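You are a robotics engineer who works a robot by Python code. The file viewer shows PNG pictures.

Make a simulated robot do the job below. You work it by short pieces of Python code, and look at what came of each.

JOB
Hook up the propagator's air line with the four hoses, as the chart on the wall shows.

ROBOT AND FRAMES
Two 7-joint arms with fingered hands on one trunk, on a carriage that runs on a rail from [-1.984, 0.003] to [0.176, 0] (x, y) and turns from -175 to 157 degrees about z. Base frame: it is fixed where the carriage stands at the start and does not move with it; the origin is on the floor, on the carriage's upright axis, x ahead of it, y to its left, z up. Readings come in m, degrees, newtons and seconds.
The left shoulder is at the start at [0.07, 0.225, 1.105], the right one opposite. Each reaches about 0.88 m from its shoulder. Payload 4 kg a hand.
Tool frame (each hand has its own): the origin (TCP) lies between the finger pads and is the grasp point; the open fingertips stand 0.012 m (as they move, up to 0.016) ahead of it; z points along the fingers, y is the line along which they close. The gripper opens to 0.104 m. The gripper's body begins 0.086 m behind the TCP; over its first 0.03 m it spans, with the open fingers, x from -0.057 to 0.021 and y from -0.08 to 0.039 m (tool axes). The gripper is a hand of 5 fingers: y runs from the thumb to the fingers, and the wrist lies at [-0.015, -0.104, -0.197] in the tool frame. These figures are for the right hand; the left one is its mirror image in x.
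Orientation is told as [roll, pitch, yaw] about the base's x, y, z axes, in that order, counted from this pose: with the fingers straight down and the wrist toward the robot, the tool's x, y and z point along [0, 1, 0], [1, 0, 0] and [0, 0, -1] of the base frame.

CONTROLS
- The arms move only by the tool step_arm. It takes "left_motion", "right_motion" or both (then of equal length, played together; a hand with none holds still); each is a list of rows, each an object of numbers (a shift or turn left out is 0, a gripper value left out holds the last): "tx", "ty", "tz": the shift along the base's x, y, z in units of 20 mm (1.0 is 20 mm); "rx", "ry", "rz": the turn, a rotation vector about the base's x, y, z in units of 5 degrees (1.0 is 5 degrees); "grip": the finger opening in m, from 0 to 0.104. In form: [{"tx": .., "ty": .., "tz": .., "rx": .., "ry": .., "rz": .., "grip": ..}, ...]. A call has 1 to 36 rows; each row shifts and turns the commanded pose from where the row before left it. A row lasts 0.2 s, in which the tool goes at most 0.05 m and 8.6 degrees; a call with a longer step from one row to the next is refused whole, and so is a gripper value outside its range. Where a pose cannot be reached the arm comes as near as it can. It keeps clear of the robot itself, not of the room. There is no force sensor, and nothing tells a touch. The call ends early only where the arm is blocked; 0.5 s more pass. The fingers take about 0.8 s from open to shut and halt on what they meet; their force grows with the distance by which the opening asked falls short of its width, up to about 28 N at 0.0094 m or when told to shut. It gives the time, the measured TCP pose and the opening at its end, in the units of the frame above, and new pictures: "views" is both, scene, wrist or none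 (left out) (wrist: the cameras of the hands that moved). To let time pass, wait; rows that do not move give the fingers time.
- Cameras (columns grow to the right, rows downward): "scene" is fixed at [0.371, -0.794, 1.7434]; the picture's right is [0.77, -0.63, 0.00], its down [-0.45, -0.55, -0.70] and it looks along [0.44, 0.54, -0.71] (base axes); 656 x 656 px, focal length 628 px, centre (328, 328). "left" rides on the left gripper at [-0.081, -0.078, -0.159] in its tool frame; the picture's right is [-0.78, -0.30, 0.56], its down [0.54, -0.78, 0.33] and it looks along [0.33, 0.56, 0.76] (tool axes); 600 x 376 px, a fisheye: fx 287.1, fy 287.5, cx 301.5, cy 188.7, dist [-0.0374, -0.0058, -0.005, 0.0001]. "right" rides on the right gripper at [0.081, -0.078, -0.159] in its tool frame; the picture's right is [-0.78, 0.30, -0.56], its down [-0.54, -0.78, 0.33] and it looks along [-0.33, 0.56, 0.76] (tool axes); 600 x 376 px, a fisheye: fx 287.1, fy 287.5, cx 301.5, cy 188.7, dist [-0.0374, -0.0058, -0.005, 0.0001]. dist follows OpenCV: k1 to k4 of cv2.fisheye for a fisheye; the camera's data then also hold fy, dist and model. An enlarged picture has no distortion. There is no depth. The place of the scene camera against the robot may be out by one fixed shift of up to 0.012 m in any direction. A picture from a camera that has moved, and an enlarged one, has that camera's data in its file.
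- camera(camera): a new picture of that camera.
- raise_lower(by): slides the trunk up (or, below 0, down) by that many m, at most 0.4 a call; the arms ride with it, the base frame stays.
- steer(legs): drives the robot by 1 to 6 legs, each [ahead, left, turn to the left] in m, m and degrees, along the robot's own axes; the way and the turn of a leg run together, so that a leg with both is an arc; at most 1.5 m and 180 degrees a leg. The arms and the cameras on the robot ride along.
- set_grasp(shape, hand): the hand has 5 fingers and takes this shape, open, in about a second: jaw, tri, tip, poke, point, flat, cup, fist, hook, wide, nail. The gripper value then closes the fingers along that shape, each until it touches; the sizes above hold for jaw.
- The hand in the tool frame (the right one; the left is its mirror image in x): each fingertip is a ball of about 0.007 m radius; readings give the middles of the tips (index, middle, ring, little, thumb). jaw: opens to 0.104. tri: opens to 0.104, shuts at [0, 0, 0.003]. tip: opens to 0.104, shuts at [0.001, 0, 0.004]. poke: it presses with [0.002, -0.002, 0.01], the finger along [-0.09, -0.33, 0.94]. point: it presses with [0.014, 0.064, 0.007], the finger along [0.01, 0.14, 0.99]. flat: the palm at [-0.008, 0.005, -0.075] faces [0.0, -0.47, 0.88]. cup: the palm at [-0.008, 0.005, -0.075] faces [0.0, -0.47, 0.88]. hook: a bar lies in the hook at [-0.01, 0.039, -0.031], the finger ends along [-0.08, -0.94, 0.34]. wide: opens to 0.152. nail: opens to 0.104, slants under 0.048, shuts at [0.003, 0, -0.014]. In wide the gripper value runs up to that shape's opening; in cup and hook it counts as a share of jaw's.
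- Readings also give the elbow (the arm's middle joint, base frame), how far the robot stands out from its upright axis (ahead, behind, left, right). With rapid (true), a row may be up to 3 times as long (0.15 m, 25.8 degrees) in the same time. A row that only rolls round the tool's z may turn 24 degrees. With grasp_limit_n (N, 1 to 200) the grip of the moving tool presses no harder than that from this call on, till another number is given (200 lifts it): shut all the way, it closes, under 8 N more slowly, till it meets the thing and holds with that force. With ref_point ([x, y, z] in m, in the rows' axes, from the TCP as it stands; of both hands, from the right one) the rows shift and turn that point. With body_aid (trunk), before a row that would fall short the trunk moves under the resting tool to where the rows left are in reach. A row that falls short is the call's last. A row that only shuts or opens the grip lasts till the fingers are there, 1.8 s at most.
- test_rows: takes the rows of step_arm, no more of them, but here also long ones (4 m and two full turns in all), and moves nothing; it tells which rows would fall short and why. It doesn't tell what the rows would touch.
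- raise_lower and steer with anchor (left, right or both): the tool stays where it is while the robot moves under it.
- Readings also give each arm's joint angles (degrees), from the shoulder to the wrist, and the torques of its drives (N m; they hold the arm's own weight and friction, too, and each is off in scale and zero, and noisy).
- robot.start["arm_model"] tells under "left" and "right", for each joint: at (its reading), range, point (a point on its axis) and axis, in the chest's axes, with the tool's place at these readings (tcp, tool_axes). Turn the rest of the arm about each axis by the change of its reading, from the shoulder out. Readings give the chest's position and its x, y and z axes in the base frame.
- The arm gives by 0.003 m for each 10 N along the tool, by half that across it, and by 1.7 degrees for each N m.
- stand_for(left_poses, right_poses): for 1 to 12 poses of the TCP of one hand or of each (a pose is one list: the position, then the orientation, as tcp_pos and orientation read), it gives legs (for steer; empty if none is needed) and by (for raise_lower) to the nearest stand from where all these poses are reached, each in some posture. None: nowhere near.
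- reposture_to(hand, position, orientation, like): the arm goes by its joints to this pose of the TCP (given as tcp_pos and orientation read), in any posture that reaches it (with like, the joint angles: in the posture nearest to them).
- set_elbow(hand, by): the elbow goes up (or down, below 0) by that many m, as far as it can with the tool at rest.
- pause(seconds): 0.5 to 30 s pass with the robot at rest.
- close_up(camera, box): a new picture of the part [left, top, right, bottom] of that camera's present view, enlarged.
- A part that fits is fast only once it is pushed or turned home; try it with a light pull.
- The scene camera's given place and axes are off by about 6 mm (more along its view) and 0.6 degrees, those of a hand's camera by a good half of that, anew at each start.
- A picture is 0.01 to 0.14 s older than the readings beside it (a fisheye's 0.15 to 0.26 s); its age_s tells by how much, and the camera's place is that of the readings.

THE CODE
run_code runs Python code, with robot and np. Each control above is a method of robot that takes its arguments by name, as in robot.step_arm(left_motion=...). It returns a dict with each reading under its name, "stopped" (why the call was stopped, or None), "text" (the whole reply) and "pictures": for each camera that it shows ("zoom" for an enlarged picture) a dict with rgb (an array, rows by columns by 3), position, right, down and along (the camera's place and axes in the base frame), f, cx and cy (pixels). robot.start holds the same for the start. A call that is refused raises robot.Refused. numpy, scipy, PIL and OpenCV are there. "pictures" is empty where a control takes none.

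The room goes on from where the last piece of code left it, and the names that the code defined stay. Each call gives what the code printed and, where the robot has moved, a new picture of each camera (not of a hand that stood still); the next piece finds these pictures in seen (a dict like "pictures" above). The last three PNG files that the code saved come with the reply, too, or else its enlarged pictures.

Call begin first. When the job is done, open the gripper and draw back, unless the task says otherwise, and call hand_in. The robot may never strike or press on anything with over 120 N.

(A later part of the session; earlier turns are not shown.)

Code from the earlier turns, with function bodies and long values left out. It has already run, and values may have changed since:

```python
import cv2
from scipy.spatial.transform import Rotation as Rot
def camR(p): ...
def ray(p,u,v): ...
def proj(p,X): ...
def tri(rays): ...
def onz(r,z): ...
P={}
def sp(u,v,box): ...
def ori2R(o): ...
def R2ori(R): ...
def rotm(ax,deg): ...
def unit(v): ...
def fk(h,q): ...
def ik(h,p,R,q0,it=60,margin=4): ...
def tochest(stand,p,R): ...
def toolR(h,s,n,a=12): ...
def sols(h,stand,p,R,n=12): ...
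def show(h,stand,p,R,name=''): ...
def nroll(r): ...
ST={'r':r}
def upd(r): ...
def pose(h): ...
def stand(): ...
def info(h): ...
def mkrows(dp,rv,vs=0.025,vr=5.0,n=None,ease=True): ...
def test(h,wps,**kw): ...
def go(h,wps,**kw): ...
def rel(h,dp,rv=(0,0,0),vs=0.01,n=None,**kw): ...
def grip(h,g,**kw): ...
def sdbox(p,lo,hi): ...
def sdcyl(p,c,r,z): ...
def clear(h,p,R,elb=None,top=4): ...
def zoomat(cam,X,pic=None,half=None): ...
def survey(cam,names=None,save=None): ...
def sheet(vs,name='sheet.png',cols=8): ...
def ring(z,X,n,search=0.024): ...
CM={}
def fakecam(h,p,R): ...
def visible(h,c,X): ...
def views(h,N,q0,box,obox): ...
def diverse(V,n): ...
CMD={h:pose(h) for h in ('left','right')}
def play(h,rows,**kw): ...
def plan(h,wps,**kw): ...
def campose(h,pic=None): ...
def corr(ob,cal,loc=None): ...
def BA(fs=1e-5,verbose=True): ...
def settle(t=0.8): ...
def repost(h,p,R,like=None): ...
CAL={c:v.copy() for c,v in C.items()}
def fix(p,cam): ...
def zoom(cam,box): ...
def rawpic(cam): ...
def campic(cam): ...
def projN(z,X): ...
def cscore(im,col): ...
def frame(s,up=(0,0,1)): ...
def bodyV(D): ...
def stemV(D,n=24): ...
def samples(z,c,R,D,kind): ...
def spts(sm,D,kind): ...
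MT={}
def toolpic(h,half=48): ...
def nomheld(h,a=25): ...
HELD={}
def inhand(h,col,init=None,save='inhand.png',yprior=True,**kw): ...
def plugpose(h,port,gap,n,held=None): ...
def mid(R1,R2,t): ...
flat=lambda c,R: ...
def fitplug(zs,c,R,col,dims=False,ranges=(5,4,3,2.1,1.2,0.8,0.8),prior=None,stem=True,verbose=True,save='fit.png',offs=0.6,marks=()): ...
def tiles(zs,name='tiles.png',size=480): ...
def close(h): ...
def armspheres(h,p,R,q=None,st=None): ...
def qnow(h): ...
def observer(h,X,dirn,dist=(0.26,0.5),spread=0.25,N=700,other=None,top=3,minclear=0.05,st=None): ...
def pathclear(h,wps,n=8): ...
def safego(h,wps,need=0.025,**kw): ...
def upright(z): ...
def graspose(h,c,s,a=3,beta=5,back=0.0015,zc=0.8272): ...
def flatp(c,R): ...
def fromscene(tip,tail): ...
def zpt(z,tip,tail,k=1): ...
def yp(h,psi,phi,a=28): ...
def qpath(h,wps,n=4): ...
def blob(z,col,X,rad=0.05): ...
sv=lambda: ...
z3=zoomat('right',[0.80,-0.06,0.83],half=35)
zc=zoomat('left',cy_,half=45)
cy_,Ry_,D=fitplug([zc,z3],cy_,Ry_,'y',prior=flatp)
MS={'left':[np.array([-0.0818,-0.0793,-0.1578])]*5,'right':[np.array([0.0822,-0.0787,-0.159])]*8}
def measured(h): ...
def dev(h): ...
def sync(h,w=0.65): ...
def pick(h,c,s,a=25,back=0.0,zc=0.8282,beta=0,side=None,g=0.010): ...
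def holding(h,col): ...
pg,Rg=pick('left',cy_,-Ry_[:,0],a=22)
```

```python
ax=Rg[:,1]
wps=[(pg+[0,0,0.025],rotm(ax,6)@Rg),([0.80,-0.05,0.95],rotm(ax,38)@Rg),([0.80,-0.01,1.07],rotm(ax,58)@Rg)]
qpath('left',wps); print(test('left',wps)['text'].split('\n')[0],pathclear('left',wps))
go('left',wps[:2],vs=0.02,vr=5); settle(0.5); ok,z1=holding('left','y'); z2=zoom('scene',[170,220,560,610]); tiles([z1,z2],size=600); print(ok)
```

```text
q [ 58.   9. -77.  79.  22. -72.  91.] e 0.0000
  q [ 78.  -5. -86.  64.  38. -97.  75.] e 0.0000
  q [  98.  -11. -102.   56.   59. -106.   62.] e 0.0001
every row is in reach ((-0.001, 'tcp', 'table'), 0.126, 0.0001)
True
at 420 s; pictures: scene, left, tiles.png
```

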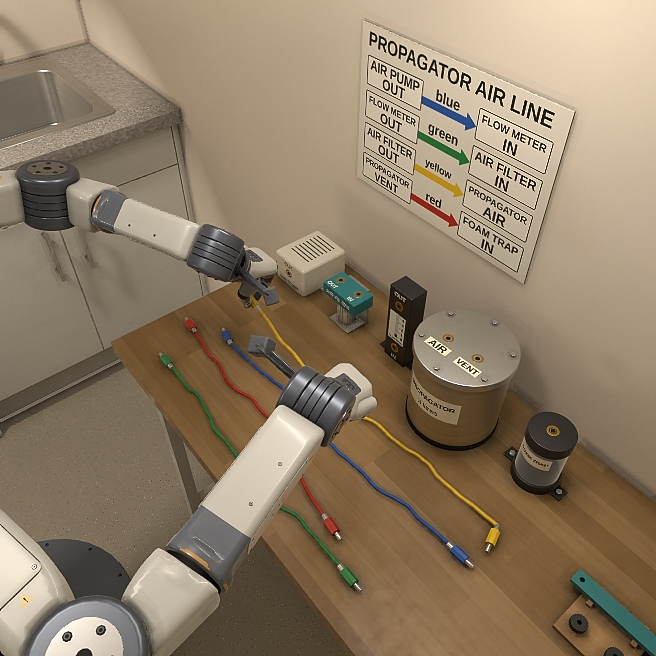

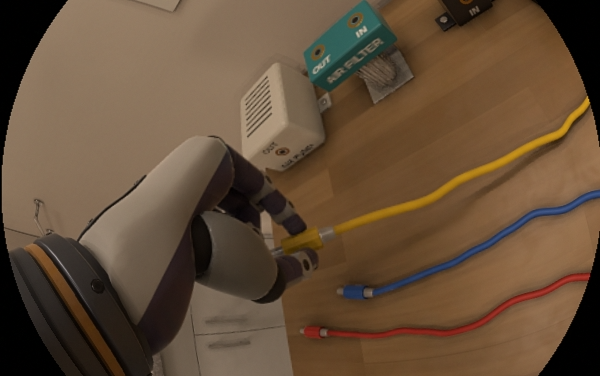

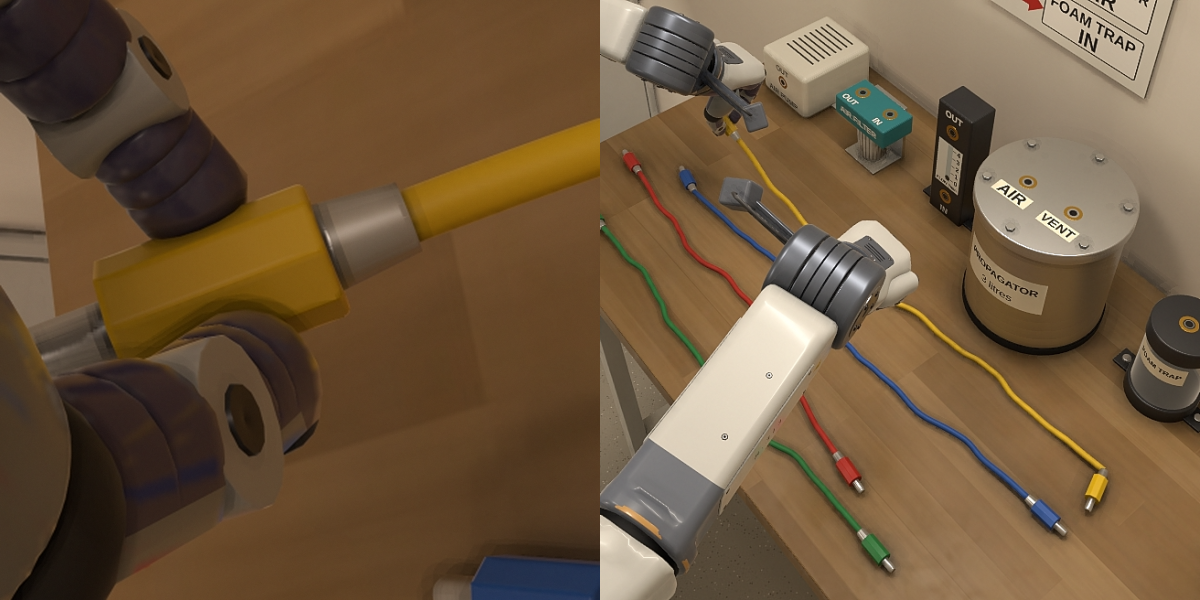

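```python
go('left',wps[2:],vs=0.02,vr=5); settle(1.0); ok,z1=holding('left','y'); print(ok); info('left')
from scipy import ndimage as ndi
def projA(p,X):
    if p.get('model')!='fisheye':
        c=(X-p['position'])@camR(p); return projN(p,X),c[...,2]>0
    c=(X-p['position'])@camR(p); r=np.hypot(c[...,0],c[...,1])+1e-9; t=np.arctan2(r,c[...,2]); k=p['dist']
    td=t*(1+k[0]*t**2+k[1]*t**4+k[2]*t**6+k[3]*t**8)
    return np.stack([p['cx']+p['f']*td*c[...,0]/r,p['cy']+p['fy']*td*c[...,1]/r],-1),t<1.25
def carve(pics,col,lo,hi,res=0.003,need=None,tol=1.2):
    G=np.stack(np.meshgrid(*[np.arange(a,b,res) for a,b in zip(lo,hi)],indexing='ij'),-1).reshape(-1,3); cnt=np.zeros(len(G),int)
    for p in pics:
        m=cscore(cv2.GaussianBlur(p['rgb'],(0,0),0.6),col)>0.1; dt=ndi.distance_transform_edt(~m); uv,ok=projA(p,G); H,W=m.shape
        ok&=(uv[:,0]>0)&(uv[:,0]<W-1)&(uv[:,1]>0)&(uv[:,1]<H-1); iu=np.clip(uv,0,[W-1,H-1]).astype(int)
        cnt+=ok&(dt[iu[:,1],iu[:,0]]<tol)
    return G[cnt>=(need or len(pics))]
pics=[campic(c) for c in('scene','left','right')]
V=carve(pics,'y',[0.75,-0.55,0.82],[0.93,0.02,1.09],need=3)
for y in np.arange(0,-0.55,-0.03):
    k=np.abs(V[:,1]-y)<0.004
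    if k.any(): print(round(y,2),np.round(np.median(V[k],0),3),k.sum(),np.round(V[k].std(0),3))
tiles([z1,zoom('scene',[170,200,580,610])],size=600)
```

```text
True
left [0.8005, -0.0118, 1.0705] [36.2, -0.2, 14.1] open 0.0149 q [90.1, -10.1, -87.9, 55.8, 41.9, -112.2, 57.0] elb [0.5758, 0.1466, 1.2268] chest [0.1753, -0.0002, 1.2281] 0.3
-0.03 [ 0.81  -0.031  1.   ] 25 [0.004 0.002 0.018]
-0.06 [ 0.807 -0.061  0.973] 67 [0.006 0.002 0.016]
-0.09 [ 0.813 -0.091  0.934] 24 [0.003 0.002 0.011]
-0.12 [ 0.81  -0.121  0.912] 18 [0.003 0.002 0.011]
-0.15 [ 0.813 -0.154  0.88 ] 13 [0.002 0.002 0.005]
at 423 s; pictures: scene, left, tiles.png
```

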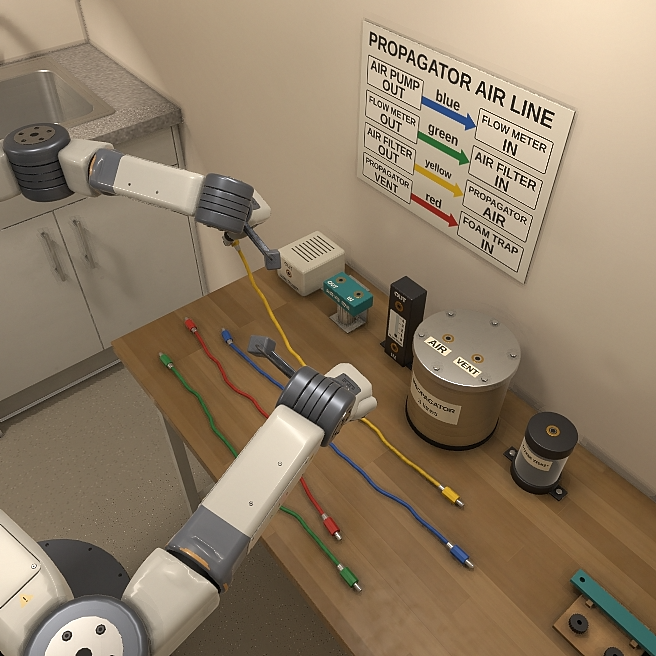

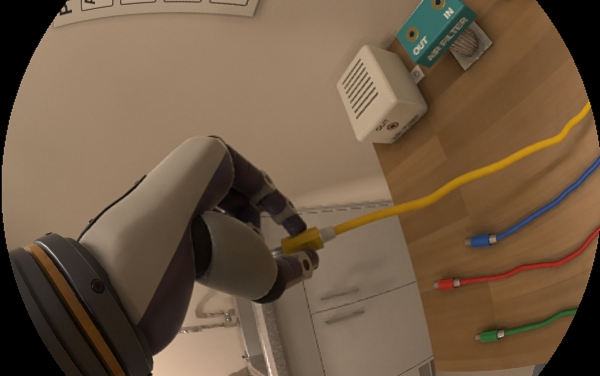

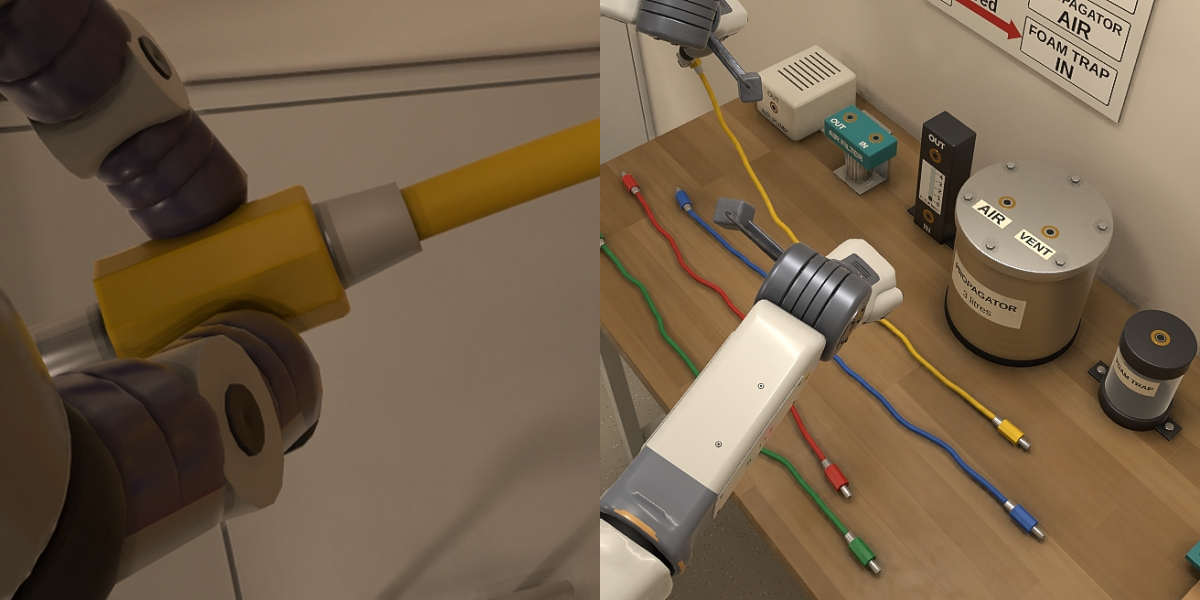

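```python
go('left',[([0.80,0.0,1.125],rotm(ax,62)@Rg)],vs=0.015); settle(1.0); ok,z1=holding('left','y'); print(ok)
def trace(V,start,d0,step=0.01,n=70):
    pts=[np.array(start,float)]; d=unit(d0)
    for i in range(n):
        for k in (1,2,3,4,6):
            q=pts[-1]+d*step*k; w=V-q; al=w@d; pr=np.linalg.norm(w-al[:,None]*d,axis=1); m=(np.abs(al)<step/2)&(pr<0.012+0.004*k)
            if m.sum()>=1: break
        else: break
        q=V[m].mean(0); d=unit(d*2+unit(q-pts[-1])); pts.append(q)
    pts=np.array(pts); 
    sm=ndi.gaussian_filter1d(pts,1.0,axis=0,mode='nearest'); sm[0]=pts[0]; sm[-1]=pts[-1]
    return sm,np.r_[0,np.cumsum(np.linalg.norm(np.diff(sm,axis=0),axis=1))]
pics=[campic('left'),campic('right')]
V=carve(pics,'y',[0.78,-0.4,0.82],[0.88,0.02,1.13],res=0.002,tol=0.5)
T,sl=trace(V,CMD['left'][0],[0.1,-0.45,-0.88])
for p,s in zip(T[::3],sl[::3]): print(np.round(p,3),round(s,3))
```

```text
True
[0.8   0.    1.125] 0.0
at 425 s; pictures: scene, left, 778_zoom.png
```

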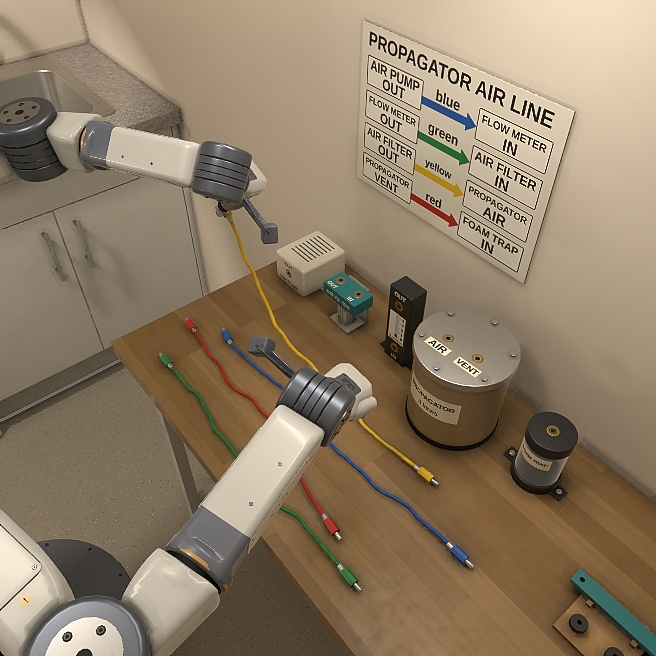

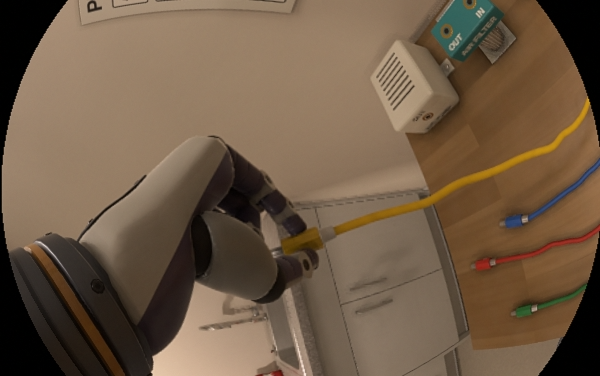

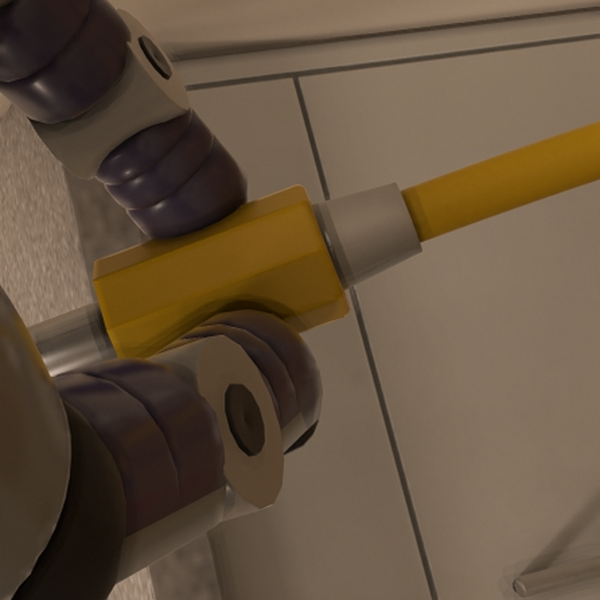

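```python
pics=[campic('left'),campic('scene')]
V=carve(pics,'y',[0.77,-0.3,0.82],[0.88,0.02,1.13],res=0.002,tol=0.5)
T,sl=trace(V,CMD['left'][0],[0.1,-0.45,-0.88])
for p,s in zip(T[::3],sl[::3]): print(np.round(p,3),round(s,3))
V3=carve(pics+[campic('right')],'y',[0.77,-0.3,0.82],[0.88,0.02,1.13],res=0.002,tol=1.1)
for y in np.arange(-0.04,-0.3,-0.02):
    k=np.abs(V3[:,1]-y)<0.003
    if k.any(): print(round(y,2),np.round(np.median(V3[k],0),3),k.sum())
```

```text
[0.8   0.    1.125] 0.0
[ 0.802 -0.017  1.086] 0.043
[ 0.803 -0.029  1.058] 0.073
[ 0.804 -0.043  1.03 ] 0.105
[ 0.807 -0.058  1.003] 0.136
[ 0.808 -0.074  0.977] 0.167
[ 0.808 -0.091  0.952] 0.197
[ 0.807 -0.111  0.929] 0.227
[ 0.811 -0.131  0.91 ] 0.256
[ 0.816 -0.153  0.889] 0.286
[ 0.826 -0.173  0.872] 0.314
-0.04 [ 0.806 -0.04   1.024] 128
-0.06 [ 0.808 -0.06   0.991] 158
-0.08 [ 0.81  -0.08   0.961] 200
-0.1 [ 0.808 -0.1    0.94 ] 188
-0.12 [ 0.806 -0.12   0.924] 119
-0.14 [ 0.812 -0.14   0.9  ] 85
-0.16 [ 0.818 -0.16   0.884] 80
-0.18 [ 0.826 -0.178  0.872] 9
at 425 s; pictures: none, as the robot has not moved
```

```python
Hm=np.array([0.817,-0.156,0.887]); tg=unit([-0.2,0.78,0.55])
Rr=toolR('right',tg,[0,0,-1],0); pr=Hm-Rr@np.array([0,0,-0.017]); print(pr,R2ori(Rr),clear('right',pr,Rr))
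ok=safego('right',[(pr-Rr[:,2]*0.07+[0,-0.02,0.02],Rr),(pr-Rr[:,2]*0.04,Rr)],vs=0.02)
if ok:
    settle(0.5); z1=toolpic('right',80); go('right',[(pr,Rr)],vs=0.01); settle(0.6); z2=toolpic('right',80); z3=zoomat('left',Hm,half=40); tiles([z1,z2,upright(z3)]); info('right')
```

```text
[ 0.8146 -0.1467  0.873 ] [34.3343 -0.     14.3814] [(0.053, 'pip4', 'table'), (0.063, 'thb2', 'table'), (0.076, 'pip1', 'table'), (0.079, 'kn4', 'table')]
path ((0.071, 'kn4', 'prop'), 0.022, 0.0) reach
right [0.8152, -0.1449, 0.8726] [34.1, 0.0, 14.2] open 0.0495 q [46.8, 38.7, -52.9, 77.1, 81.5, -45.2, 14.9] elb [0.4538, -0.4223, 1.0436] chest [0.1749, -0.0002, 1.2256] 0.3
at 431 s; pictures: scene, right, tiles.png
```

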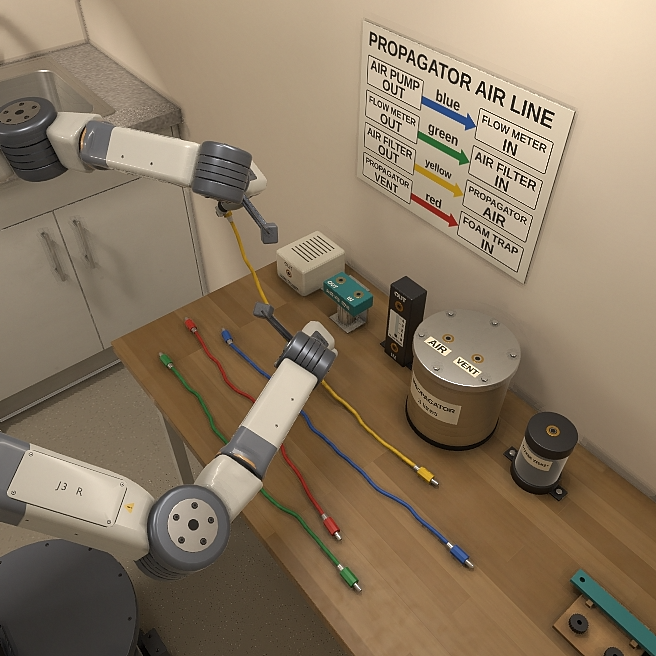

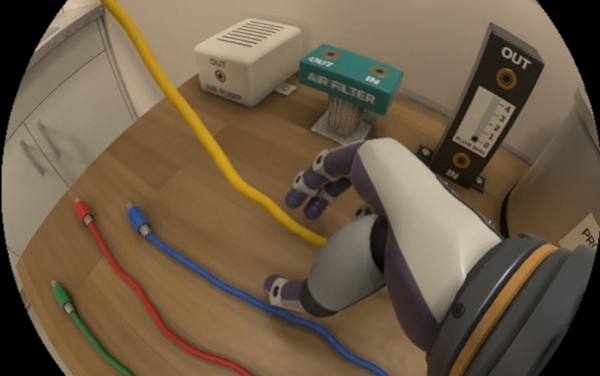

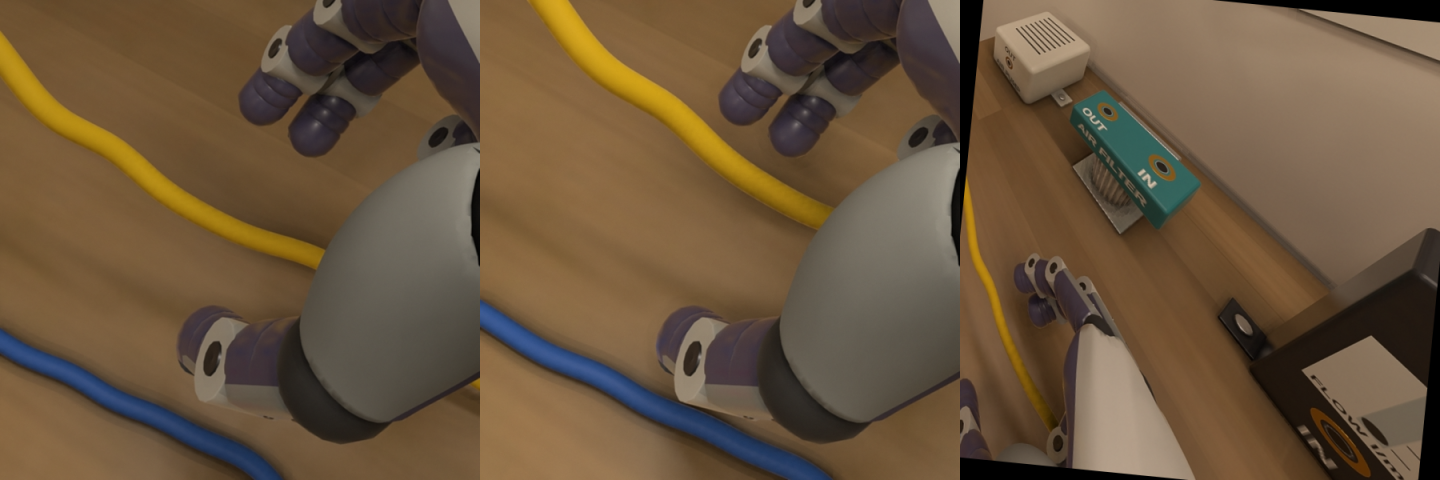

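```python
play('right',[{'grip':0.03},{'grip':0.015},{'grip':0.005},{'grip':0.0},{},{}]); settle(0.5); print(ST['r']['right_fingertips']); z1=toolpic('right',70)
def both(wl,wr,n):
    """move both hands together through equally many waypoints, n rows each"""
    rows={}
    for h,w in (('left',wl),('right',wr)):
        p,R=CMD[h]; rs=[]
        for (p2,R2),k in zip(w,n):
            p2=p if p2 is None else np.array(p2,float); R2=R if R2 is None else R2
            rs+=mkrows(p2-p,np.degrees(Rot.from_matrix(R2@R.T).as_rotvec()),n=k); p,R=p2,R2
        rows[h]=(rs,(p,R))
    t=robot.test_rows(left_motion=rows['left'][0],right_motion=rows['right'][0])
    if 'every row is in reach' not in t: print(t['text'][:700]); return False
    r=upd(robot.step_arm(left_motion=rows['left'][0],right_motion=rows['right'][0]))
    for h in rows: CMD[h]=pose(h) if r['stopped'] else rows[h][1]
    if r['stopped']: print(r['text'][:400])
    return not r['stopped']
Rg2=rotm([0,0,1],-8)@Rg; ax2=Rg2[:,1]
ok=both([([0.80,0.045,1.02],rotm(ax,42)@Rg),([0.803,0.065,0.90],rotm(ax2,12)@Rg2),([0.803,0.06,0.836],Rg2)],
        [(pr+[0,-0.02,0],rotm(Rr[:,1],-8)@Rr),(pr+[0,-0.05,0],rotm(Rr[:,1],-22)@Rr),(pr+[0,-0.05,-0.01],rotm(Rr[:,1],-28)@Rr)],[9,10,8])
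settle(0.6); print(ok,holding('left','y')[0]); tiles([z1,toolpic('right',70),toolpic('left')])
```

```text
[[0.0081, 0.0011, 0.0029], [-0.0098, -0.0073, -0.003], [-0.0247, -0.0063, -0.064], [-0.0369, -0.0058, -0.0698], [0.0, 0.0086, -0.003]]
True True
at 443 s; pictures: scene, right, left, tiles.png
```

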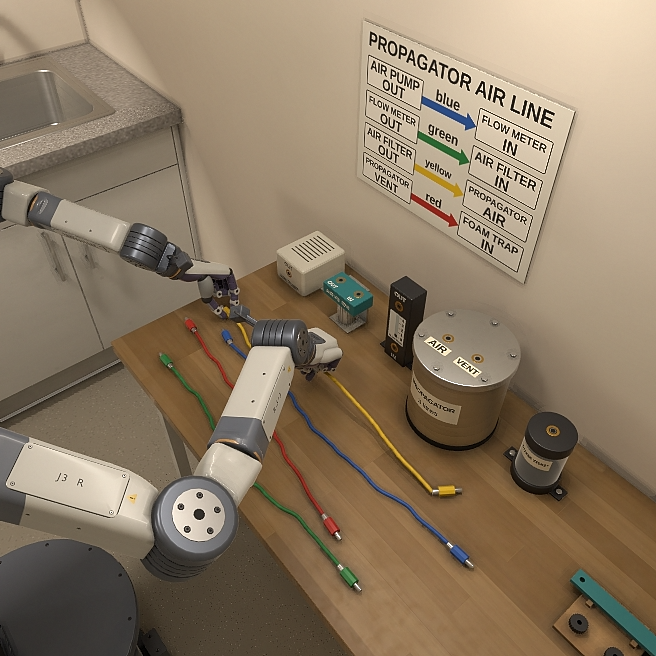

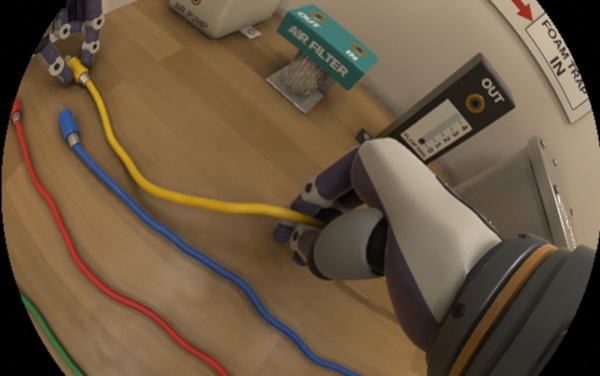

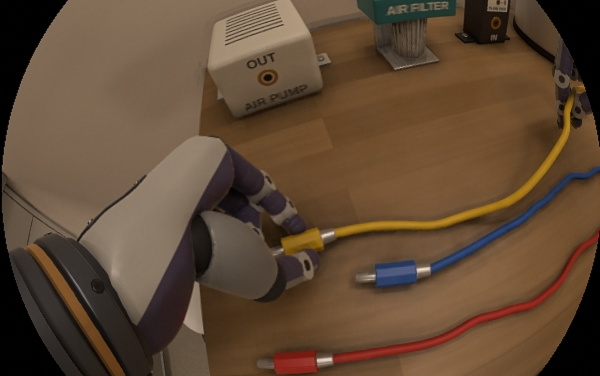

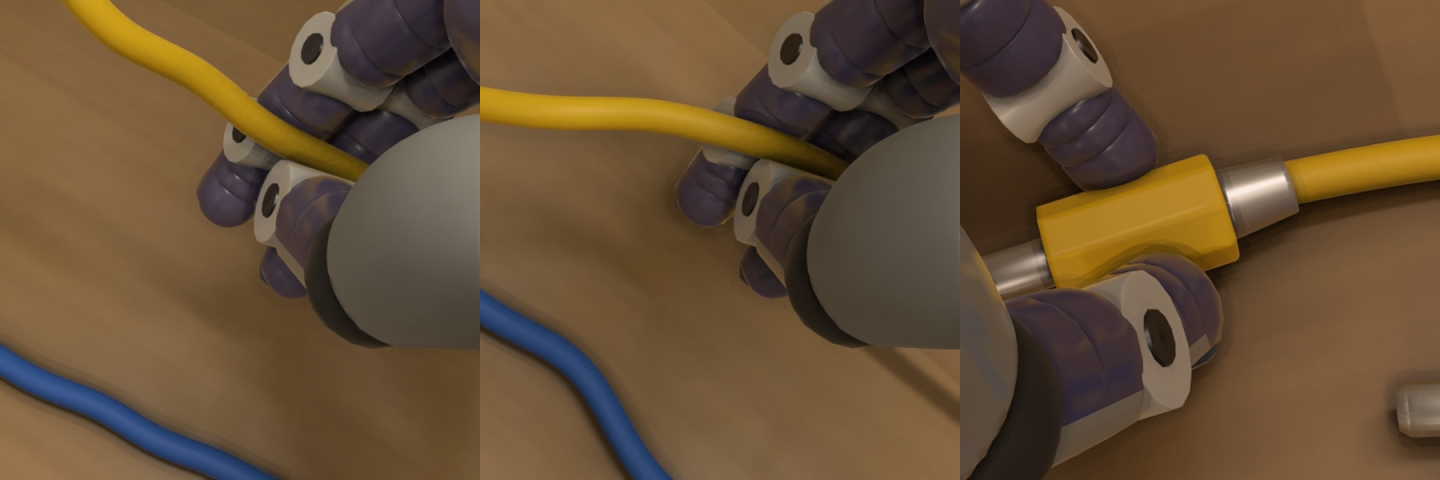

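```python
rel('left',[0,0,-0.003]); play('left',[{'grip':0.016},{},{'grip':0.032},{}]); go('left',[([0.80,0.08,0.88],Rg2),([0.72,0.22,1.0],Rg2)],vs=0.02)
Rh=toolR('right',[0,1,0],[0.35,0,-1],0)
safego('right',[([0.83,-0.19,0.98],mid(CMD['right'][1],Rh,0.5)),([0.84,-0.19,1.16],Rh)],vs=0.015); settle(1.5); info('right')
a=campic('scene'); settle(1.0); b=campic('scene'); print(np.abs(a['rgb'].astype(int)-b['rgb']).max(-1).__gt__(40).sum())
```

```text
path ((0.043, 'tcp', 'table'), 0.254, 0.0) reach
right [0.8393, -0.1899, 1.1575] [-0.1, -19.3, -0.1] open 0.0 q [74.0, 40.6, -53.6, 103.6, 38.1, -82.2, 49.2] elb [0.5095, -0.4332, 1.1644] chest [0.1744, -0.0015, 1.225] 0.3
772
at 457 s; pictures: scene, right, left
```

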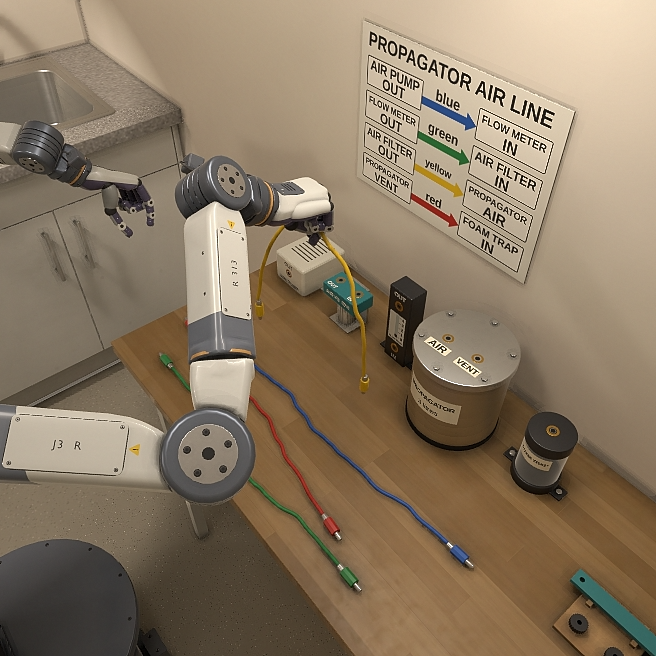

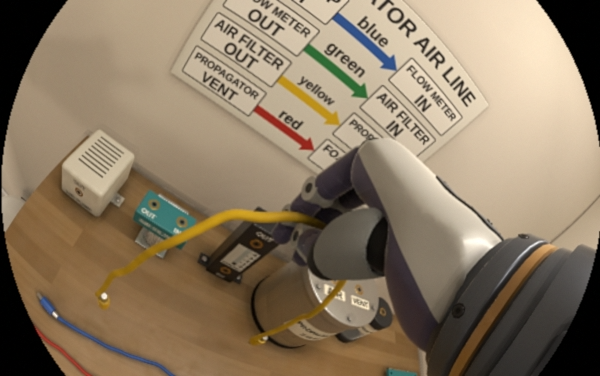

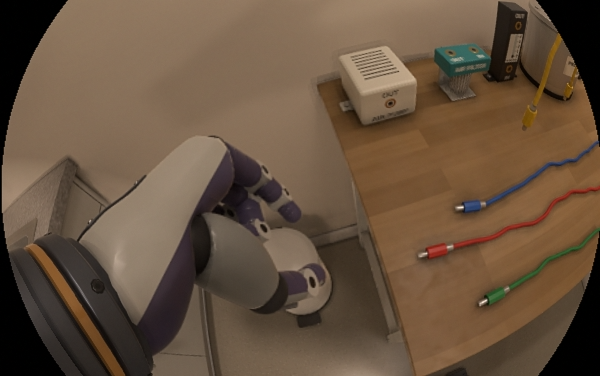

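```python
def cblob(z,col,near=None):
    """centre of the thickest patch of a colour in a picture"""
    m=(cscore(cv2.GaussianBlur(z['rgb'],(0,0),1.0),col)>0).astype('u1'); m=cv2.morphologyEx(m,cv2.MORPH_CLOSE,np.ones((5,5),'u1')); dt=cv2.distanceTransform(m,cv2.DIST_L2,5)
    if near is not None:
        yy,xx=np.mgrid[:m.shape[0],:m.shape[1]]; dt=dt*(np.hypot(xx-near[0],yy-near[1])<near[2])
    k=dt>0.75*dt.max(); lab,n=ndi.label(k); j=lab.flat[dt.argmax()]; ys,xs=np.nonzero(lab==j); return xs.mean()+0.5,ys.mean()+0.5
X=tri([ray(campic('scene'),260,310),ray(campic('left'),531,117)])[0]; print(X)
for i in range(8):
    settle(0.9 if i%2 else 2.3); za=zoomat('scene',X); zc=zoomat('left',X,half=32)
    Y,e=tri([ray(za,*cblob(za,'y')),ray(zc,*cblob(zc,'y'))]); print(ST['r']['clock'],Y,np.round(e[0],4))
c,R,D=fitplug([za,zc],Y,frame([0,0.1,-1],[1,0,0]),'y')
```

```text
[ 0.7971 -0.0802  0.9478]
462.0 [ 0.7997 -0.0794  0.9418] 0.0006
463.9 [ 0.7996 -0.0799  0.9417] 0.0004
467.1 [ 0.7995 -0.0799  0.9417] 0.0004
468.1 [ 0.7998 -0.0798  0.9416] 0.0005
470.4 [ 0.7998 -0.0797  0.9417] 0.0004
471.2 [ 0.7998 -0.0799  0.9416] 0.0005
473.6 [ 0.8    -0.0797  0.9417] 0.0004
474.4 [ 0.7996 -0.0798  0.9417] 0.0005
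plug y c [ 0.7999 -0.0789  0.9456] s [-0.0083  0.0129 -0.9999] up [ 0.9919 -0.1264 -0.0099] n 182 med 0.10 off [[-0.1, 0.1], [0.0, -0.1]]
at 474 s; pictures: scene, fit.png
```

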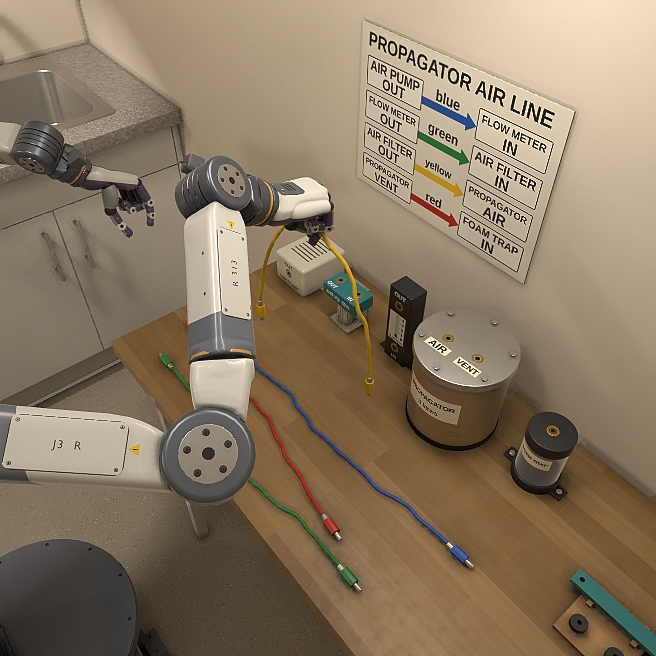

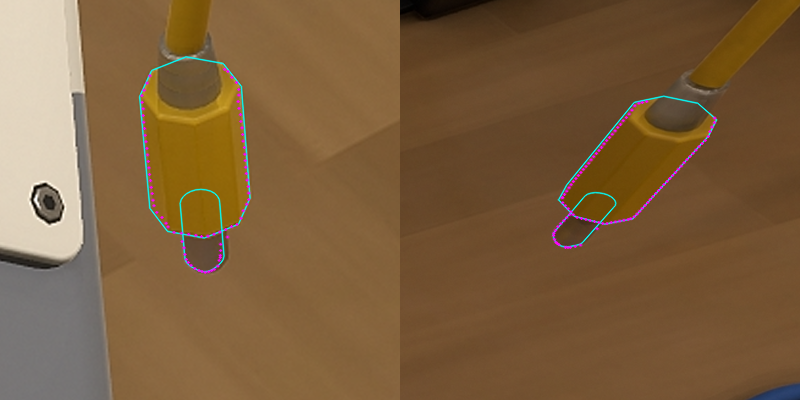

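```python
cy_,Ry_=c,R
z1=zoom('scene',[225,255,295,325]); z2=zoom('scene',[335,335,405,405]); z3=zoomat('left',c+[0,0,0.02],half=32); z4=zoomat('right',c+[0,0,0.02],half=32)
sheet([cv2.resize(z['rgb'],(600,600)) for z in (z1,z2,z3,z4)],'tiles.png',cols=2)
```

```text
at 474 s; pictures: tiles.png
```

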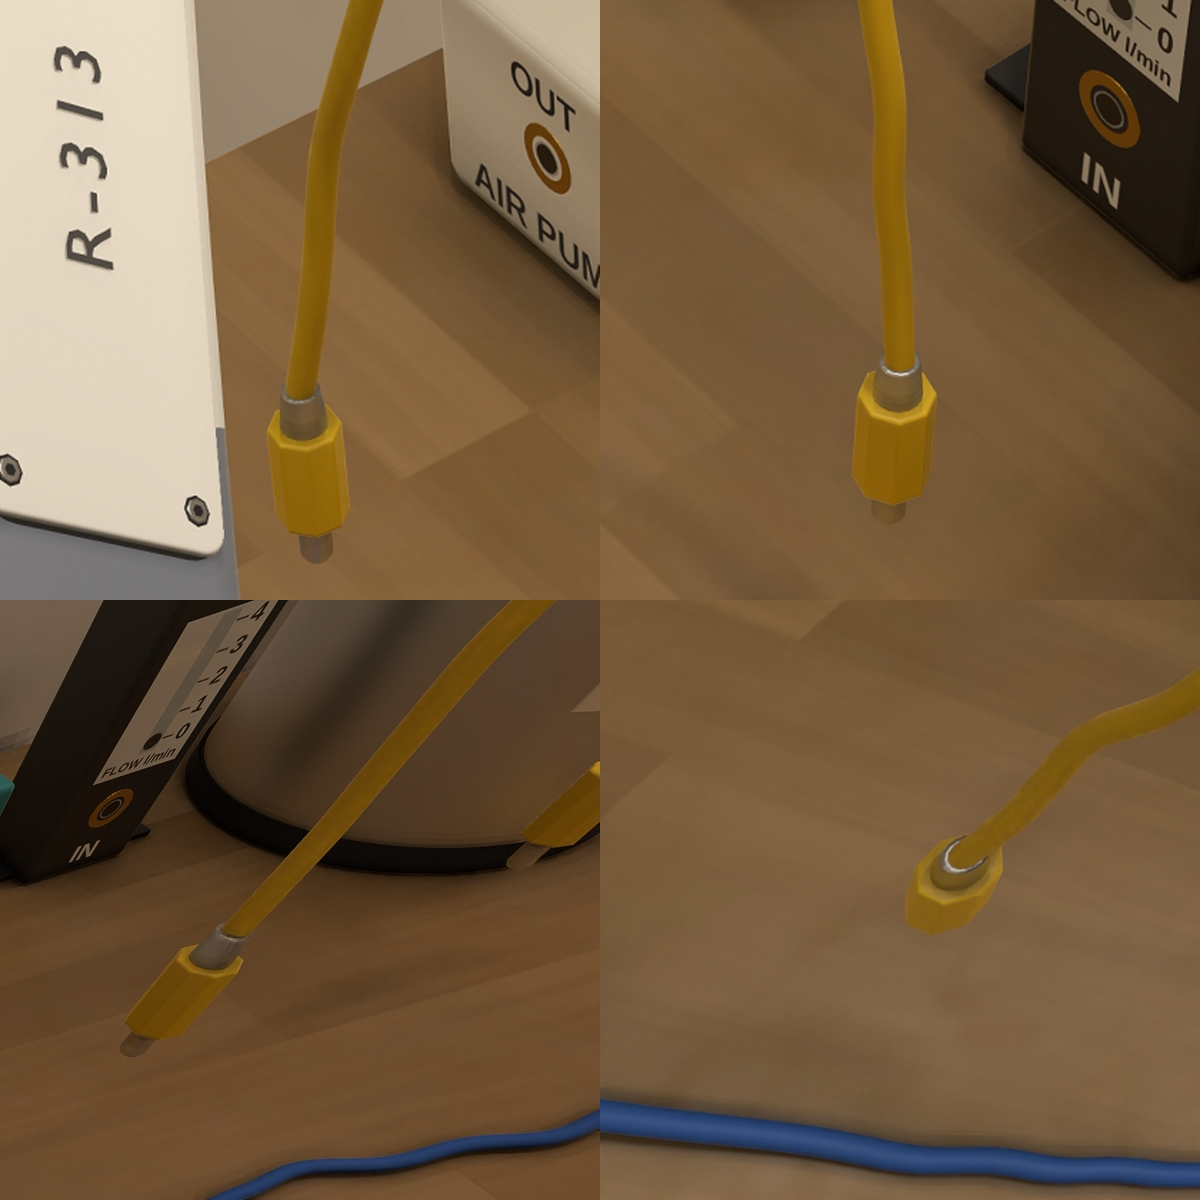

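```python
def stand():
    r=ST['r']; ax_=r['chest axes'][0]; return (r['chest position'][0], float(np.degrees(np.arctan2(ax_[1],ax_[0]))), r['chest position'][2])
def resync():
    settle(0.8)
    for h in ('left','right'): CMD[h]=measured(h); info(h)
    print('stand',np.round(stand(),3),ST['r']['robot x, y, heading'])
r=upd(robot.steer(legs=[[0,0,-20]],anchor='both')); print(r['text'][:200]); resync(); print(ST['r']['chest axes'])
vs=survey('left',['pumpOUT','filtOUT','filtIN','flowOUT'])+survey('right',['pumpOUT','filtOUT','filtIN'])+survey('scene',['filtOUT','filtIN','AIR','foam']); sheet(vs)
```

```text
clock: 477.8
left_tcp_pos: [0.7189, 0.2225, 1.0004]
left_orientation: [-21.9, 0.0, 6.5]
left_opening: 0.0343
left_shape: tip
left_fingertips: [[0.0002, 0.0243, 0.0039], [0.0089, -0.0043, -0.0478], [0.
left [0.719, 0.2227, 1.0004] [-21.9, 0.0, 6.5] open 0.0343 q [64.4, 102.0, -77.5, 130.5, 56.7, -42.5, 78.6] elb [0.3864, 0.5232, 1.2491] chest [0.1734, 0.0008, 1.2242] -19.6
right [0.8404, -0.1849, 1.1575] [-0.1, -19.3, 0.0] open 0.0 q [80.2, 11.7, -60.7, 83.1, 37.2, -73.6, 42.7] elb [0.4622, -0.3959, 1.1759] chest [0.1734, 0.0008, 1.2242] -19.6
stand [  0.173 -19.633   1.224] [0.1761, 0.0013, -19.6]
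[[0.9419, -0.336, -0.0001], [0.336, 0.9419, 0.0], [0.0001, 0.0, 1.0]]
left pumpOUT [0.  0.7 0.7] s0.37 r0.0063 fit0.27 True
left filtOUT [0.5 0.2 0. ] s0.39 r0.0062 fit0.28 True
left filtIN [0.7 0.1 0. ] s0.36 r0.0063 fit0.32 True
left flowOUT [0.  0.8 0.4] s0.18 r0.0060 fit0.90 True
right pumpOUT [0.  0.3 1.2] s0.30 r0.0064 fit0.53 True
right filtOUT [0.4 0.5 0. ] s0.44 r0.0062 fit0.23 True
right filtIN [0.3 0.4 0. ] s0.42 r0.0062 fit0.17 True
scene filtOUT [ 0.  -0.1  0. ] s0.42 r0.0062 fit0.22 True
scene filtIN [ 0.2 -0.1  0. ] s0.36 r0.0061 fit0.57 True
scene AIR [0.  0.1 0. ] s0.39 r0.0062 fit0.15 True
scene foam [-0. -0.  0.] s0.42 r0.0061 fit0.22 True
at 479 s; pictures: scene, right, left, sheet.png
```

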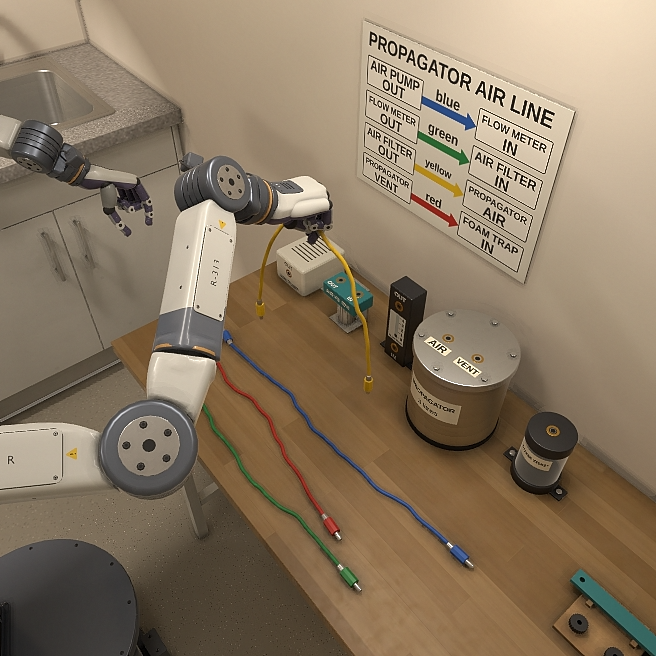

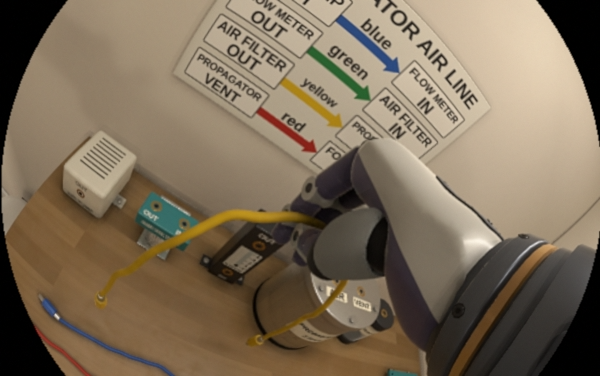

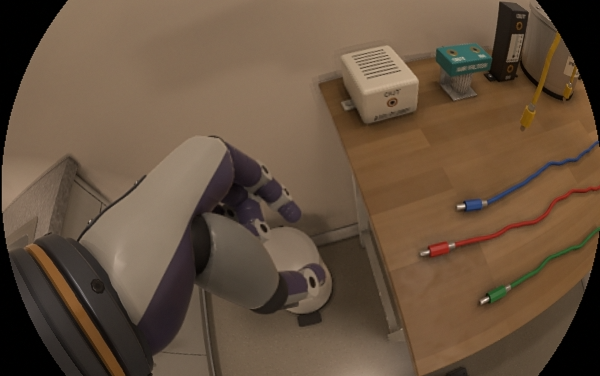

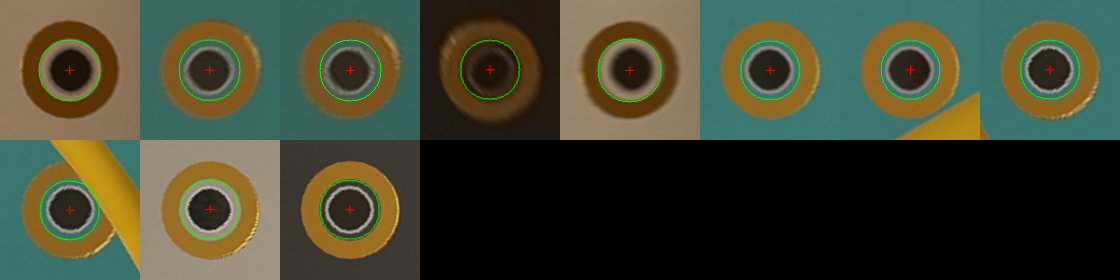

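```python
Rh=rotm([0,0,1],-22)@toolR('right',[0,1,0],[0.8,0,-1],0)
print(test('right',[([0.89,-0.17,1.18],Rh),([0.985,-0.19,1.15],Rh)])['text'].split('\n')[0])
safego('right',[([0.89,-0.17,1.18],Rh)],vs=0.005,vr=1.5)
def az(d): return np.array([np.cos(np.radians(d)),np.sin(np.radians(d)),0])
RL=toolR('left',[0,0,-1],az(-30),33)
pL=np.array([0.90,-0.055,0.975])-az(-30)*0.07
qpath('left',[(pL,RL),(P['filtOUT']+[0,0,0.012],RL)])
safego('left',[(pL,RL)],vs=0.025); settle(3); sync('left'); info('left'); info('right')
```

```text
every row is in reach
path ((0.169, 'pip1', 'wall'), 0.201, 0.0) reach
  q [ 105.   54. -135.   99.   34.   13.  -14.] e 0.0001
  q [  80.   30. -110.   44.   -0.   36.   17.] e 0.0000
path ((0.124, 'tcp', 'filt'), 0.149, 0.0001) reach
left sync [-0.3 -1.7 -0.2] [-0.06  0.    0.07]
left [0.8395, -0.0215, 0.9752] [57.1, -0.1, -119.9] open 0.0343 q [104.0, 54.9, -132.5, 98.9, 30.0, 12.4, -10.7] elb [0.5979, 0.3744, 1.2619] chest [0.1734, 0.0009, 1.2242] -19.6
right [0.8877, -0.1716, 1.1792] [0.1, -38.6, -22.0] open 0.0 q [80.1, 0.6, -67.9, 75.9, 3.6, -79.2, 67.7] elb [0.4872, -0.3335, 1.1713] chest [0.1734, 0.0009, 1.2242] -19.6
at 493 s; pictures: scene, right, left
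```

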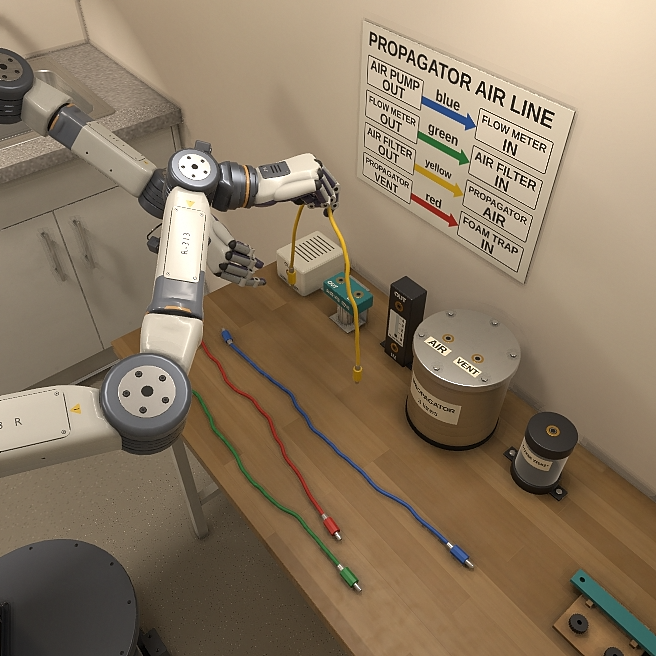

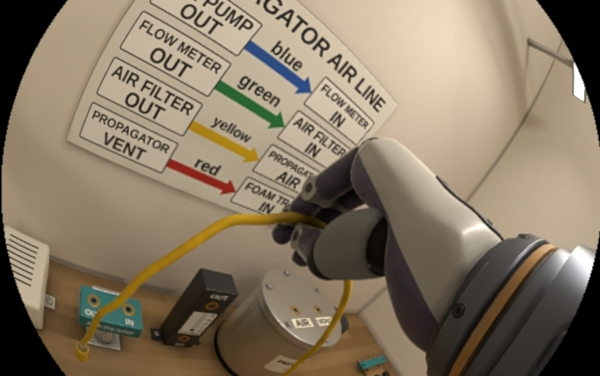

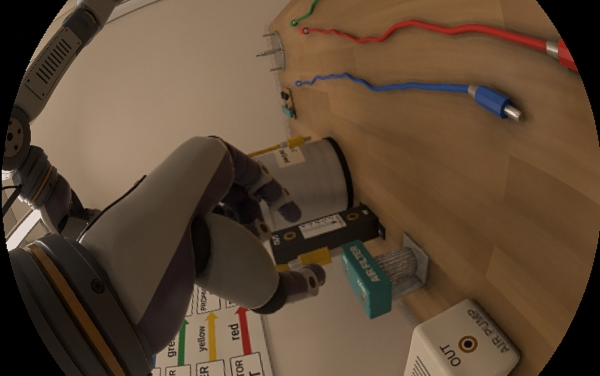

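```python
def cscore(im,col):
    im=im.astype('f4'); R,G,B=im[...,0],im[...,1],im[...,2]; s=R+G+B+25
    return {'y':((G-B)/s-0.215)/0.1,'b':((B-R)/s-0.03)/0.2,'g':((G-R)/s-0.02)/0.15,'r':((R-G)/s-0.27)/0.17}[col]
X=tri([ray(campic('scene'),292,277),ray(campic('left'),316,257)])[0]; print(X)
settle(2)
za=zoomat('scene',X); zc=zoomat('left',X,half=36); zb=zoomat('right',X,half=32)
plumb=lambda c,R:[R[0,0]/0.05,R[1,0]/0.05]
for a0 in (0,15,30):
    c,R,D=fitplug([za,zc],X,frame([0,0,-1],az(a0)),'y',prior=plumb); print(np.degrees(np.arctan2(R[1,2],R[0,2])))
tiles([za,zc,zb],size=600)
```

```text
[ 0.8872 -0.0573  0.961 ]
plug y c [ 0.8884 -0.0561  0.9612] s [-0.0102 -0.0103 -0.9999] up [ 0.9929  0.118  -0.0114] n 174 med 0.13 off [[-0.2, -0.3], [0.2, -0.2]] 
6.776603536513094
plug y c [ 0.8884 -0.0561  0.9612] s [-0.0127 -0.0095 -0.9999] up [ 0.9778  0.209  -0.0144] n 165 med 0.13 off [[-0.2, -0.3], [0.2, -0.1]] 
12.06403824763581
plug y c [ 0.8884 -0.0561  0.9612] s [-0.0098 -0.0105 -0.9999] up [ 0.6199  0.7845 -0.0143] n 174 med 0.13 off [[-0.2, -0.3], [0.2, -0.2]] 
51.68553680822987
at 495 s; pictures: scene, fit.png, tiles.png
```

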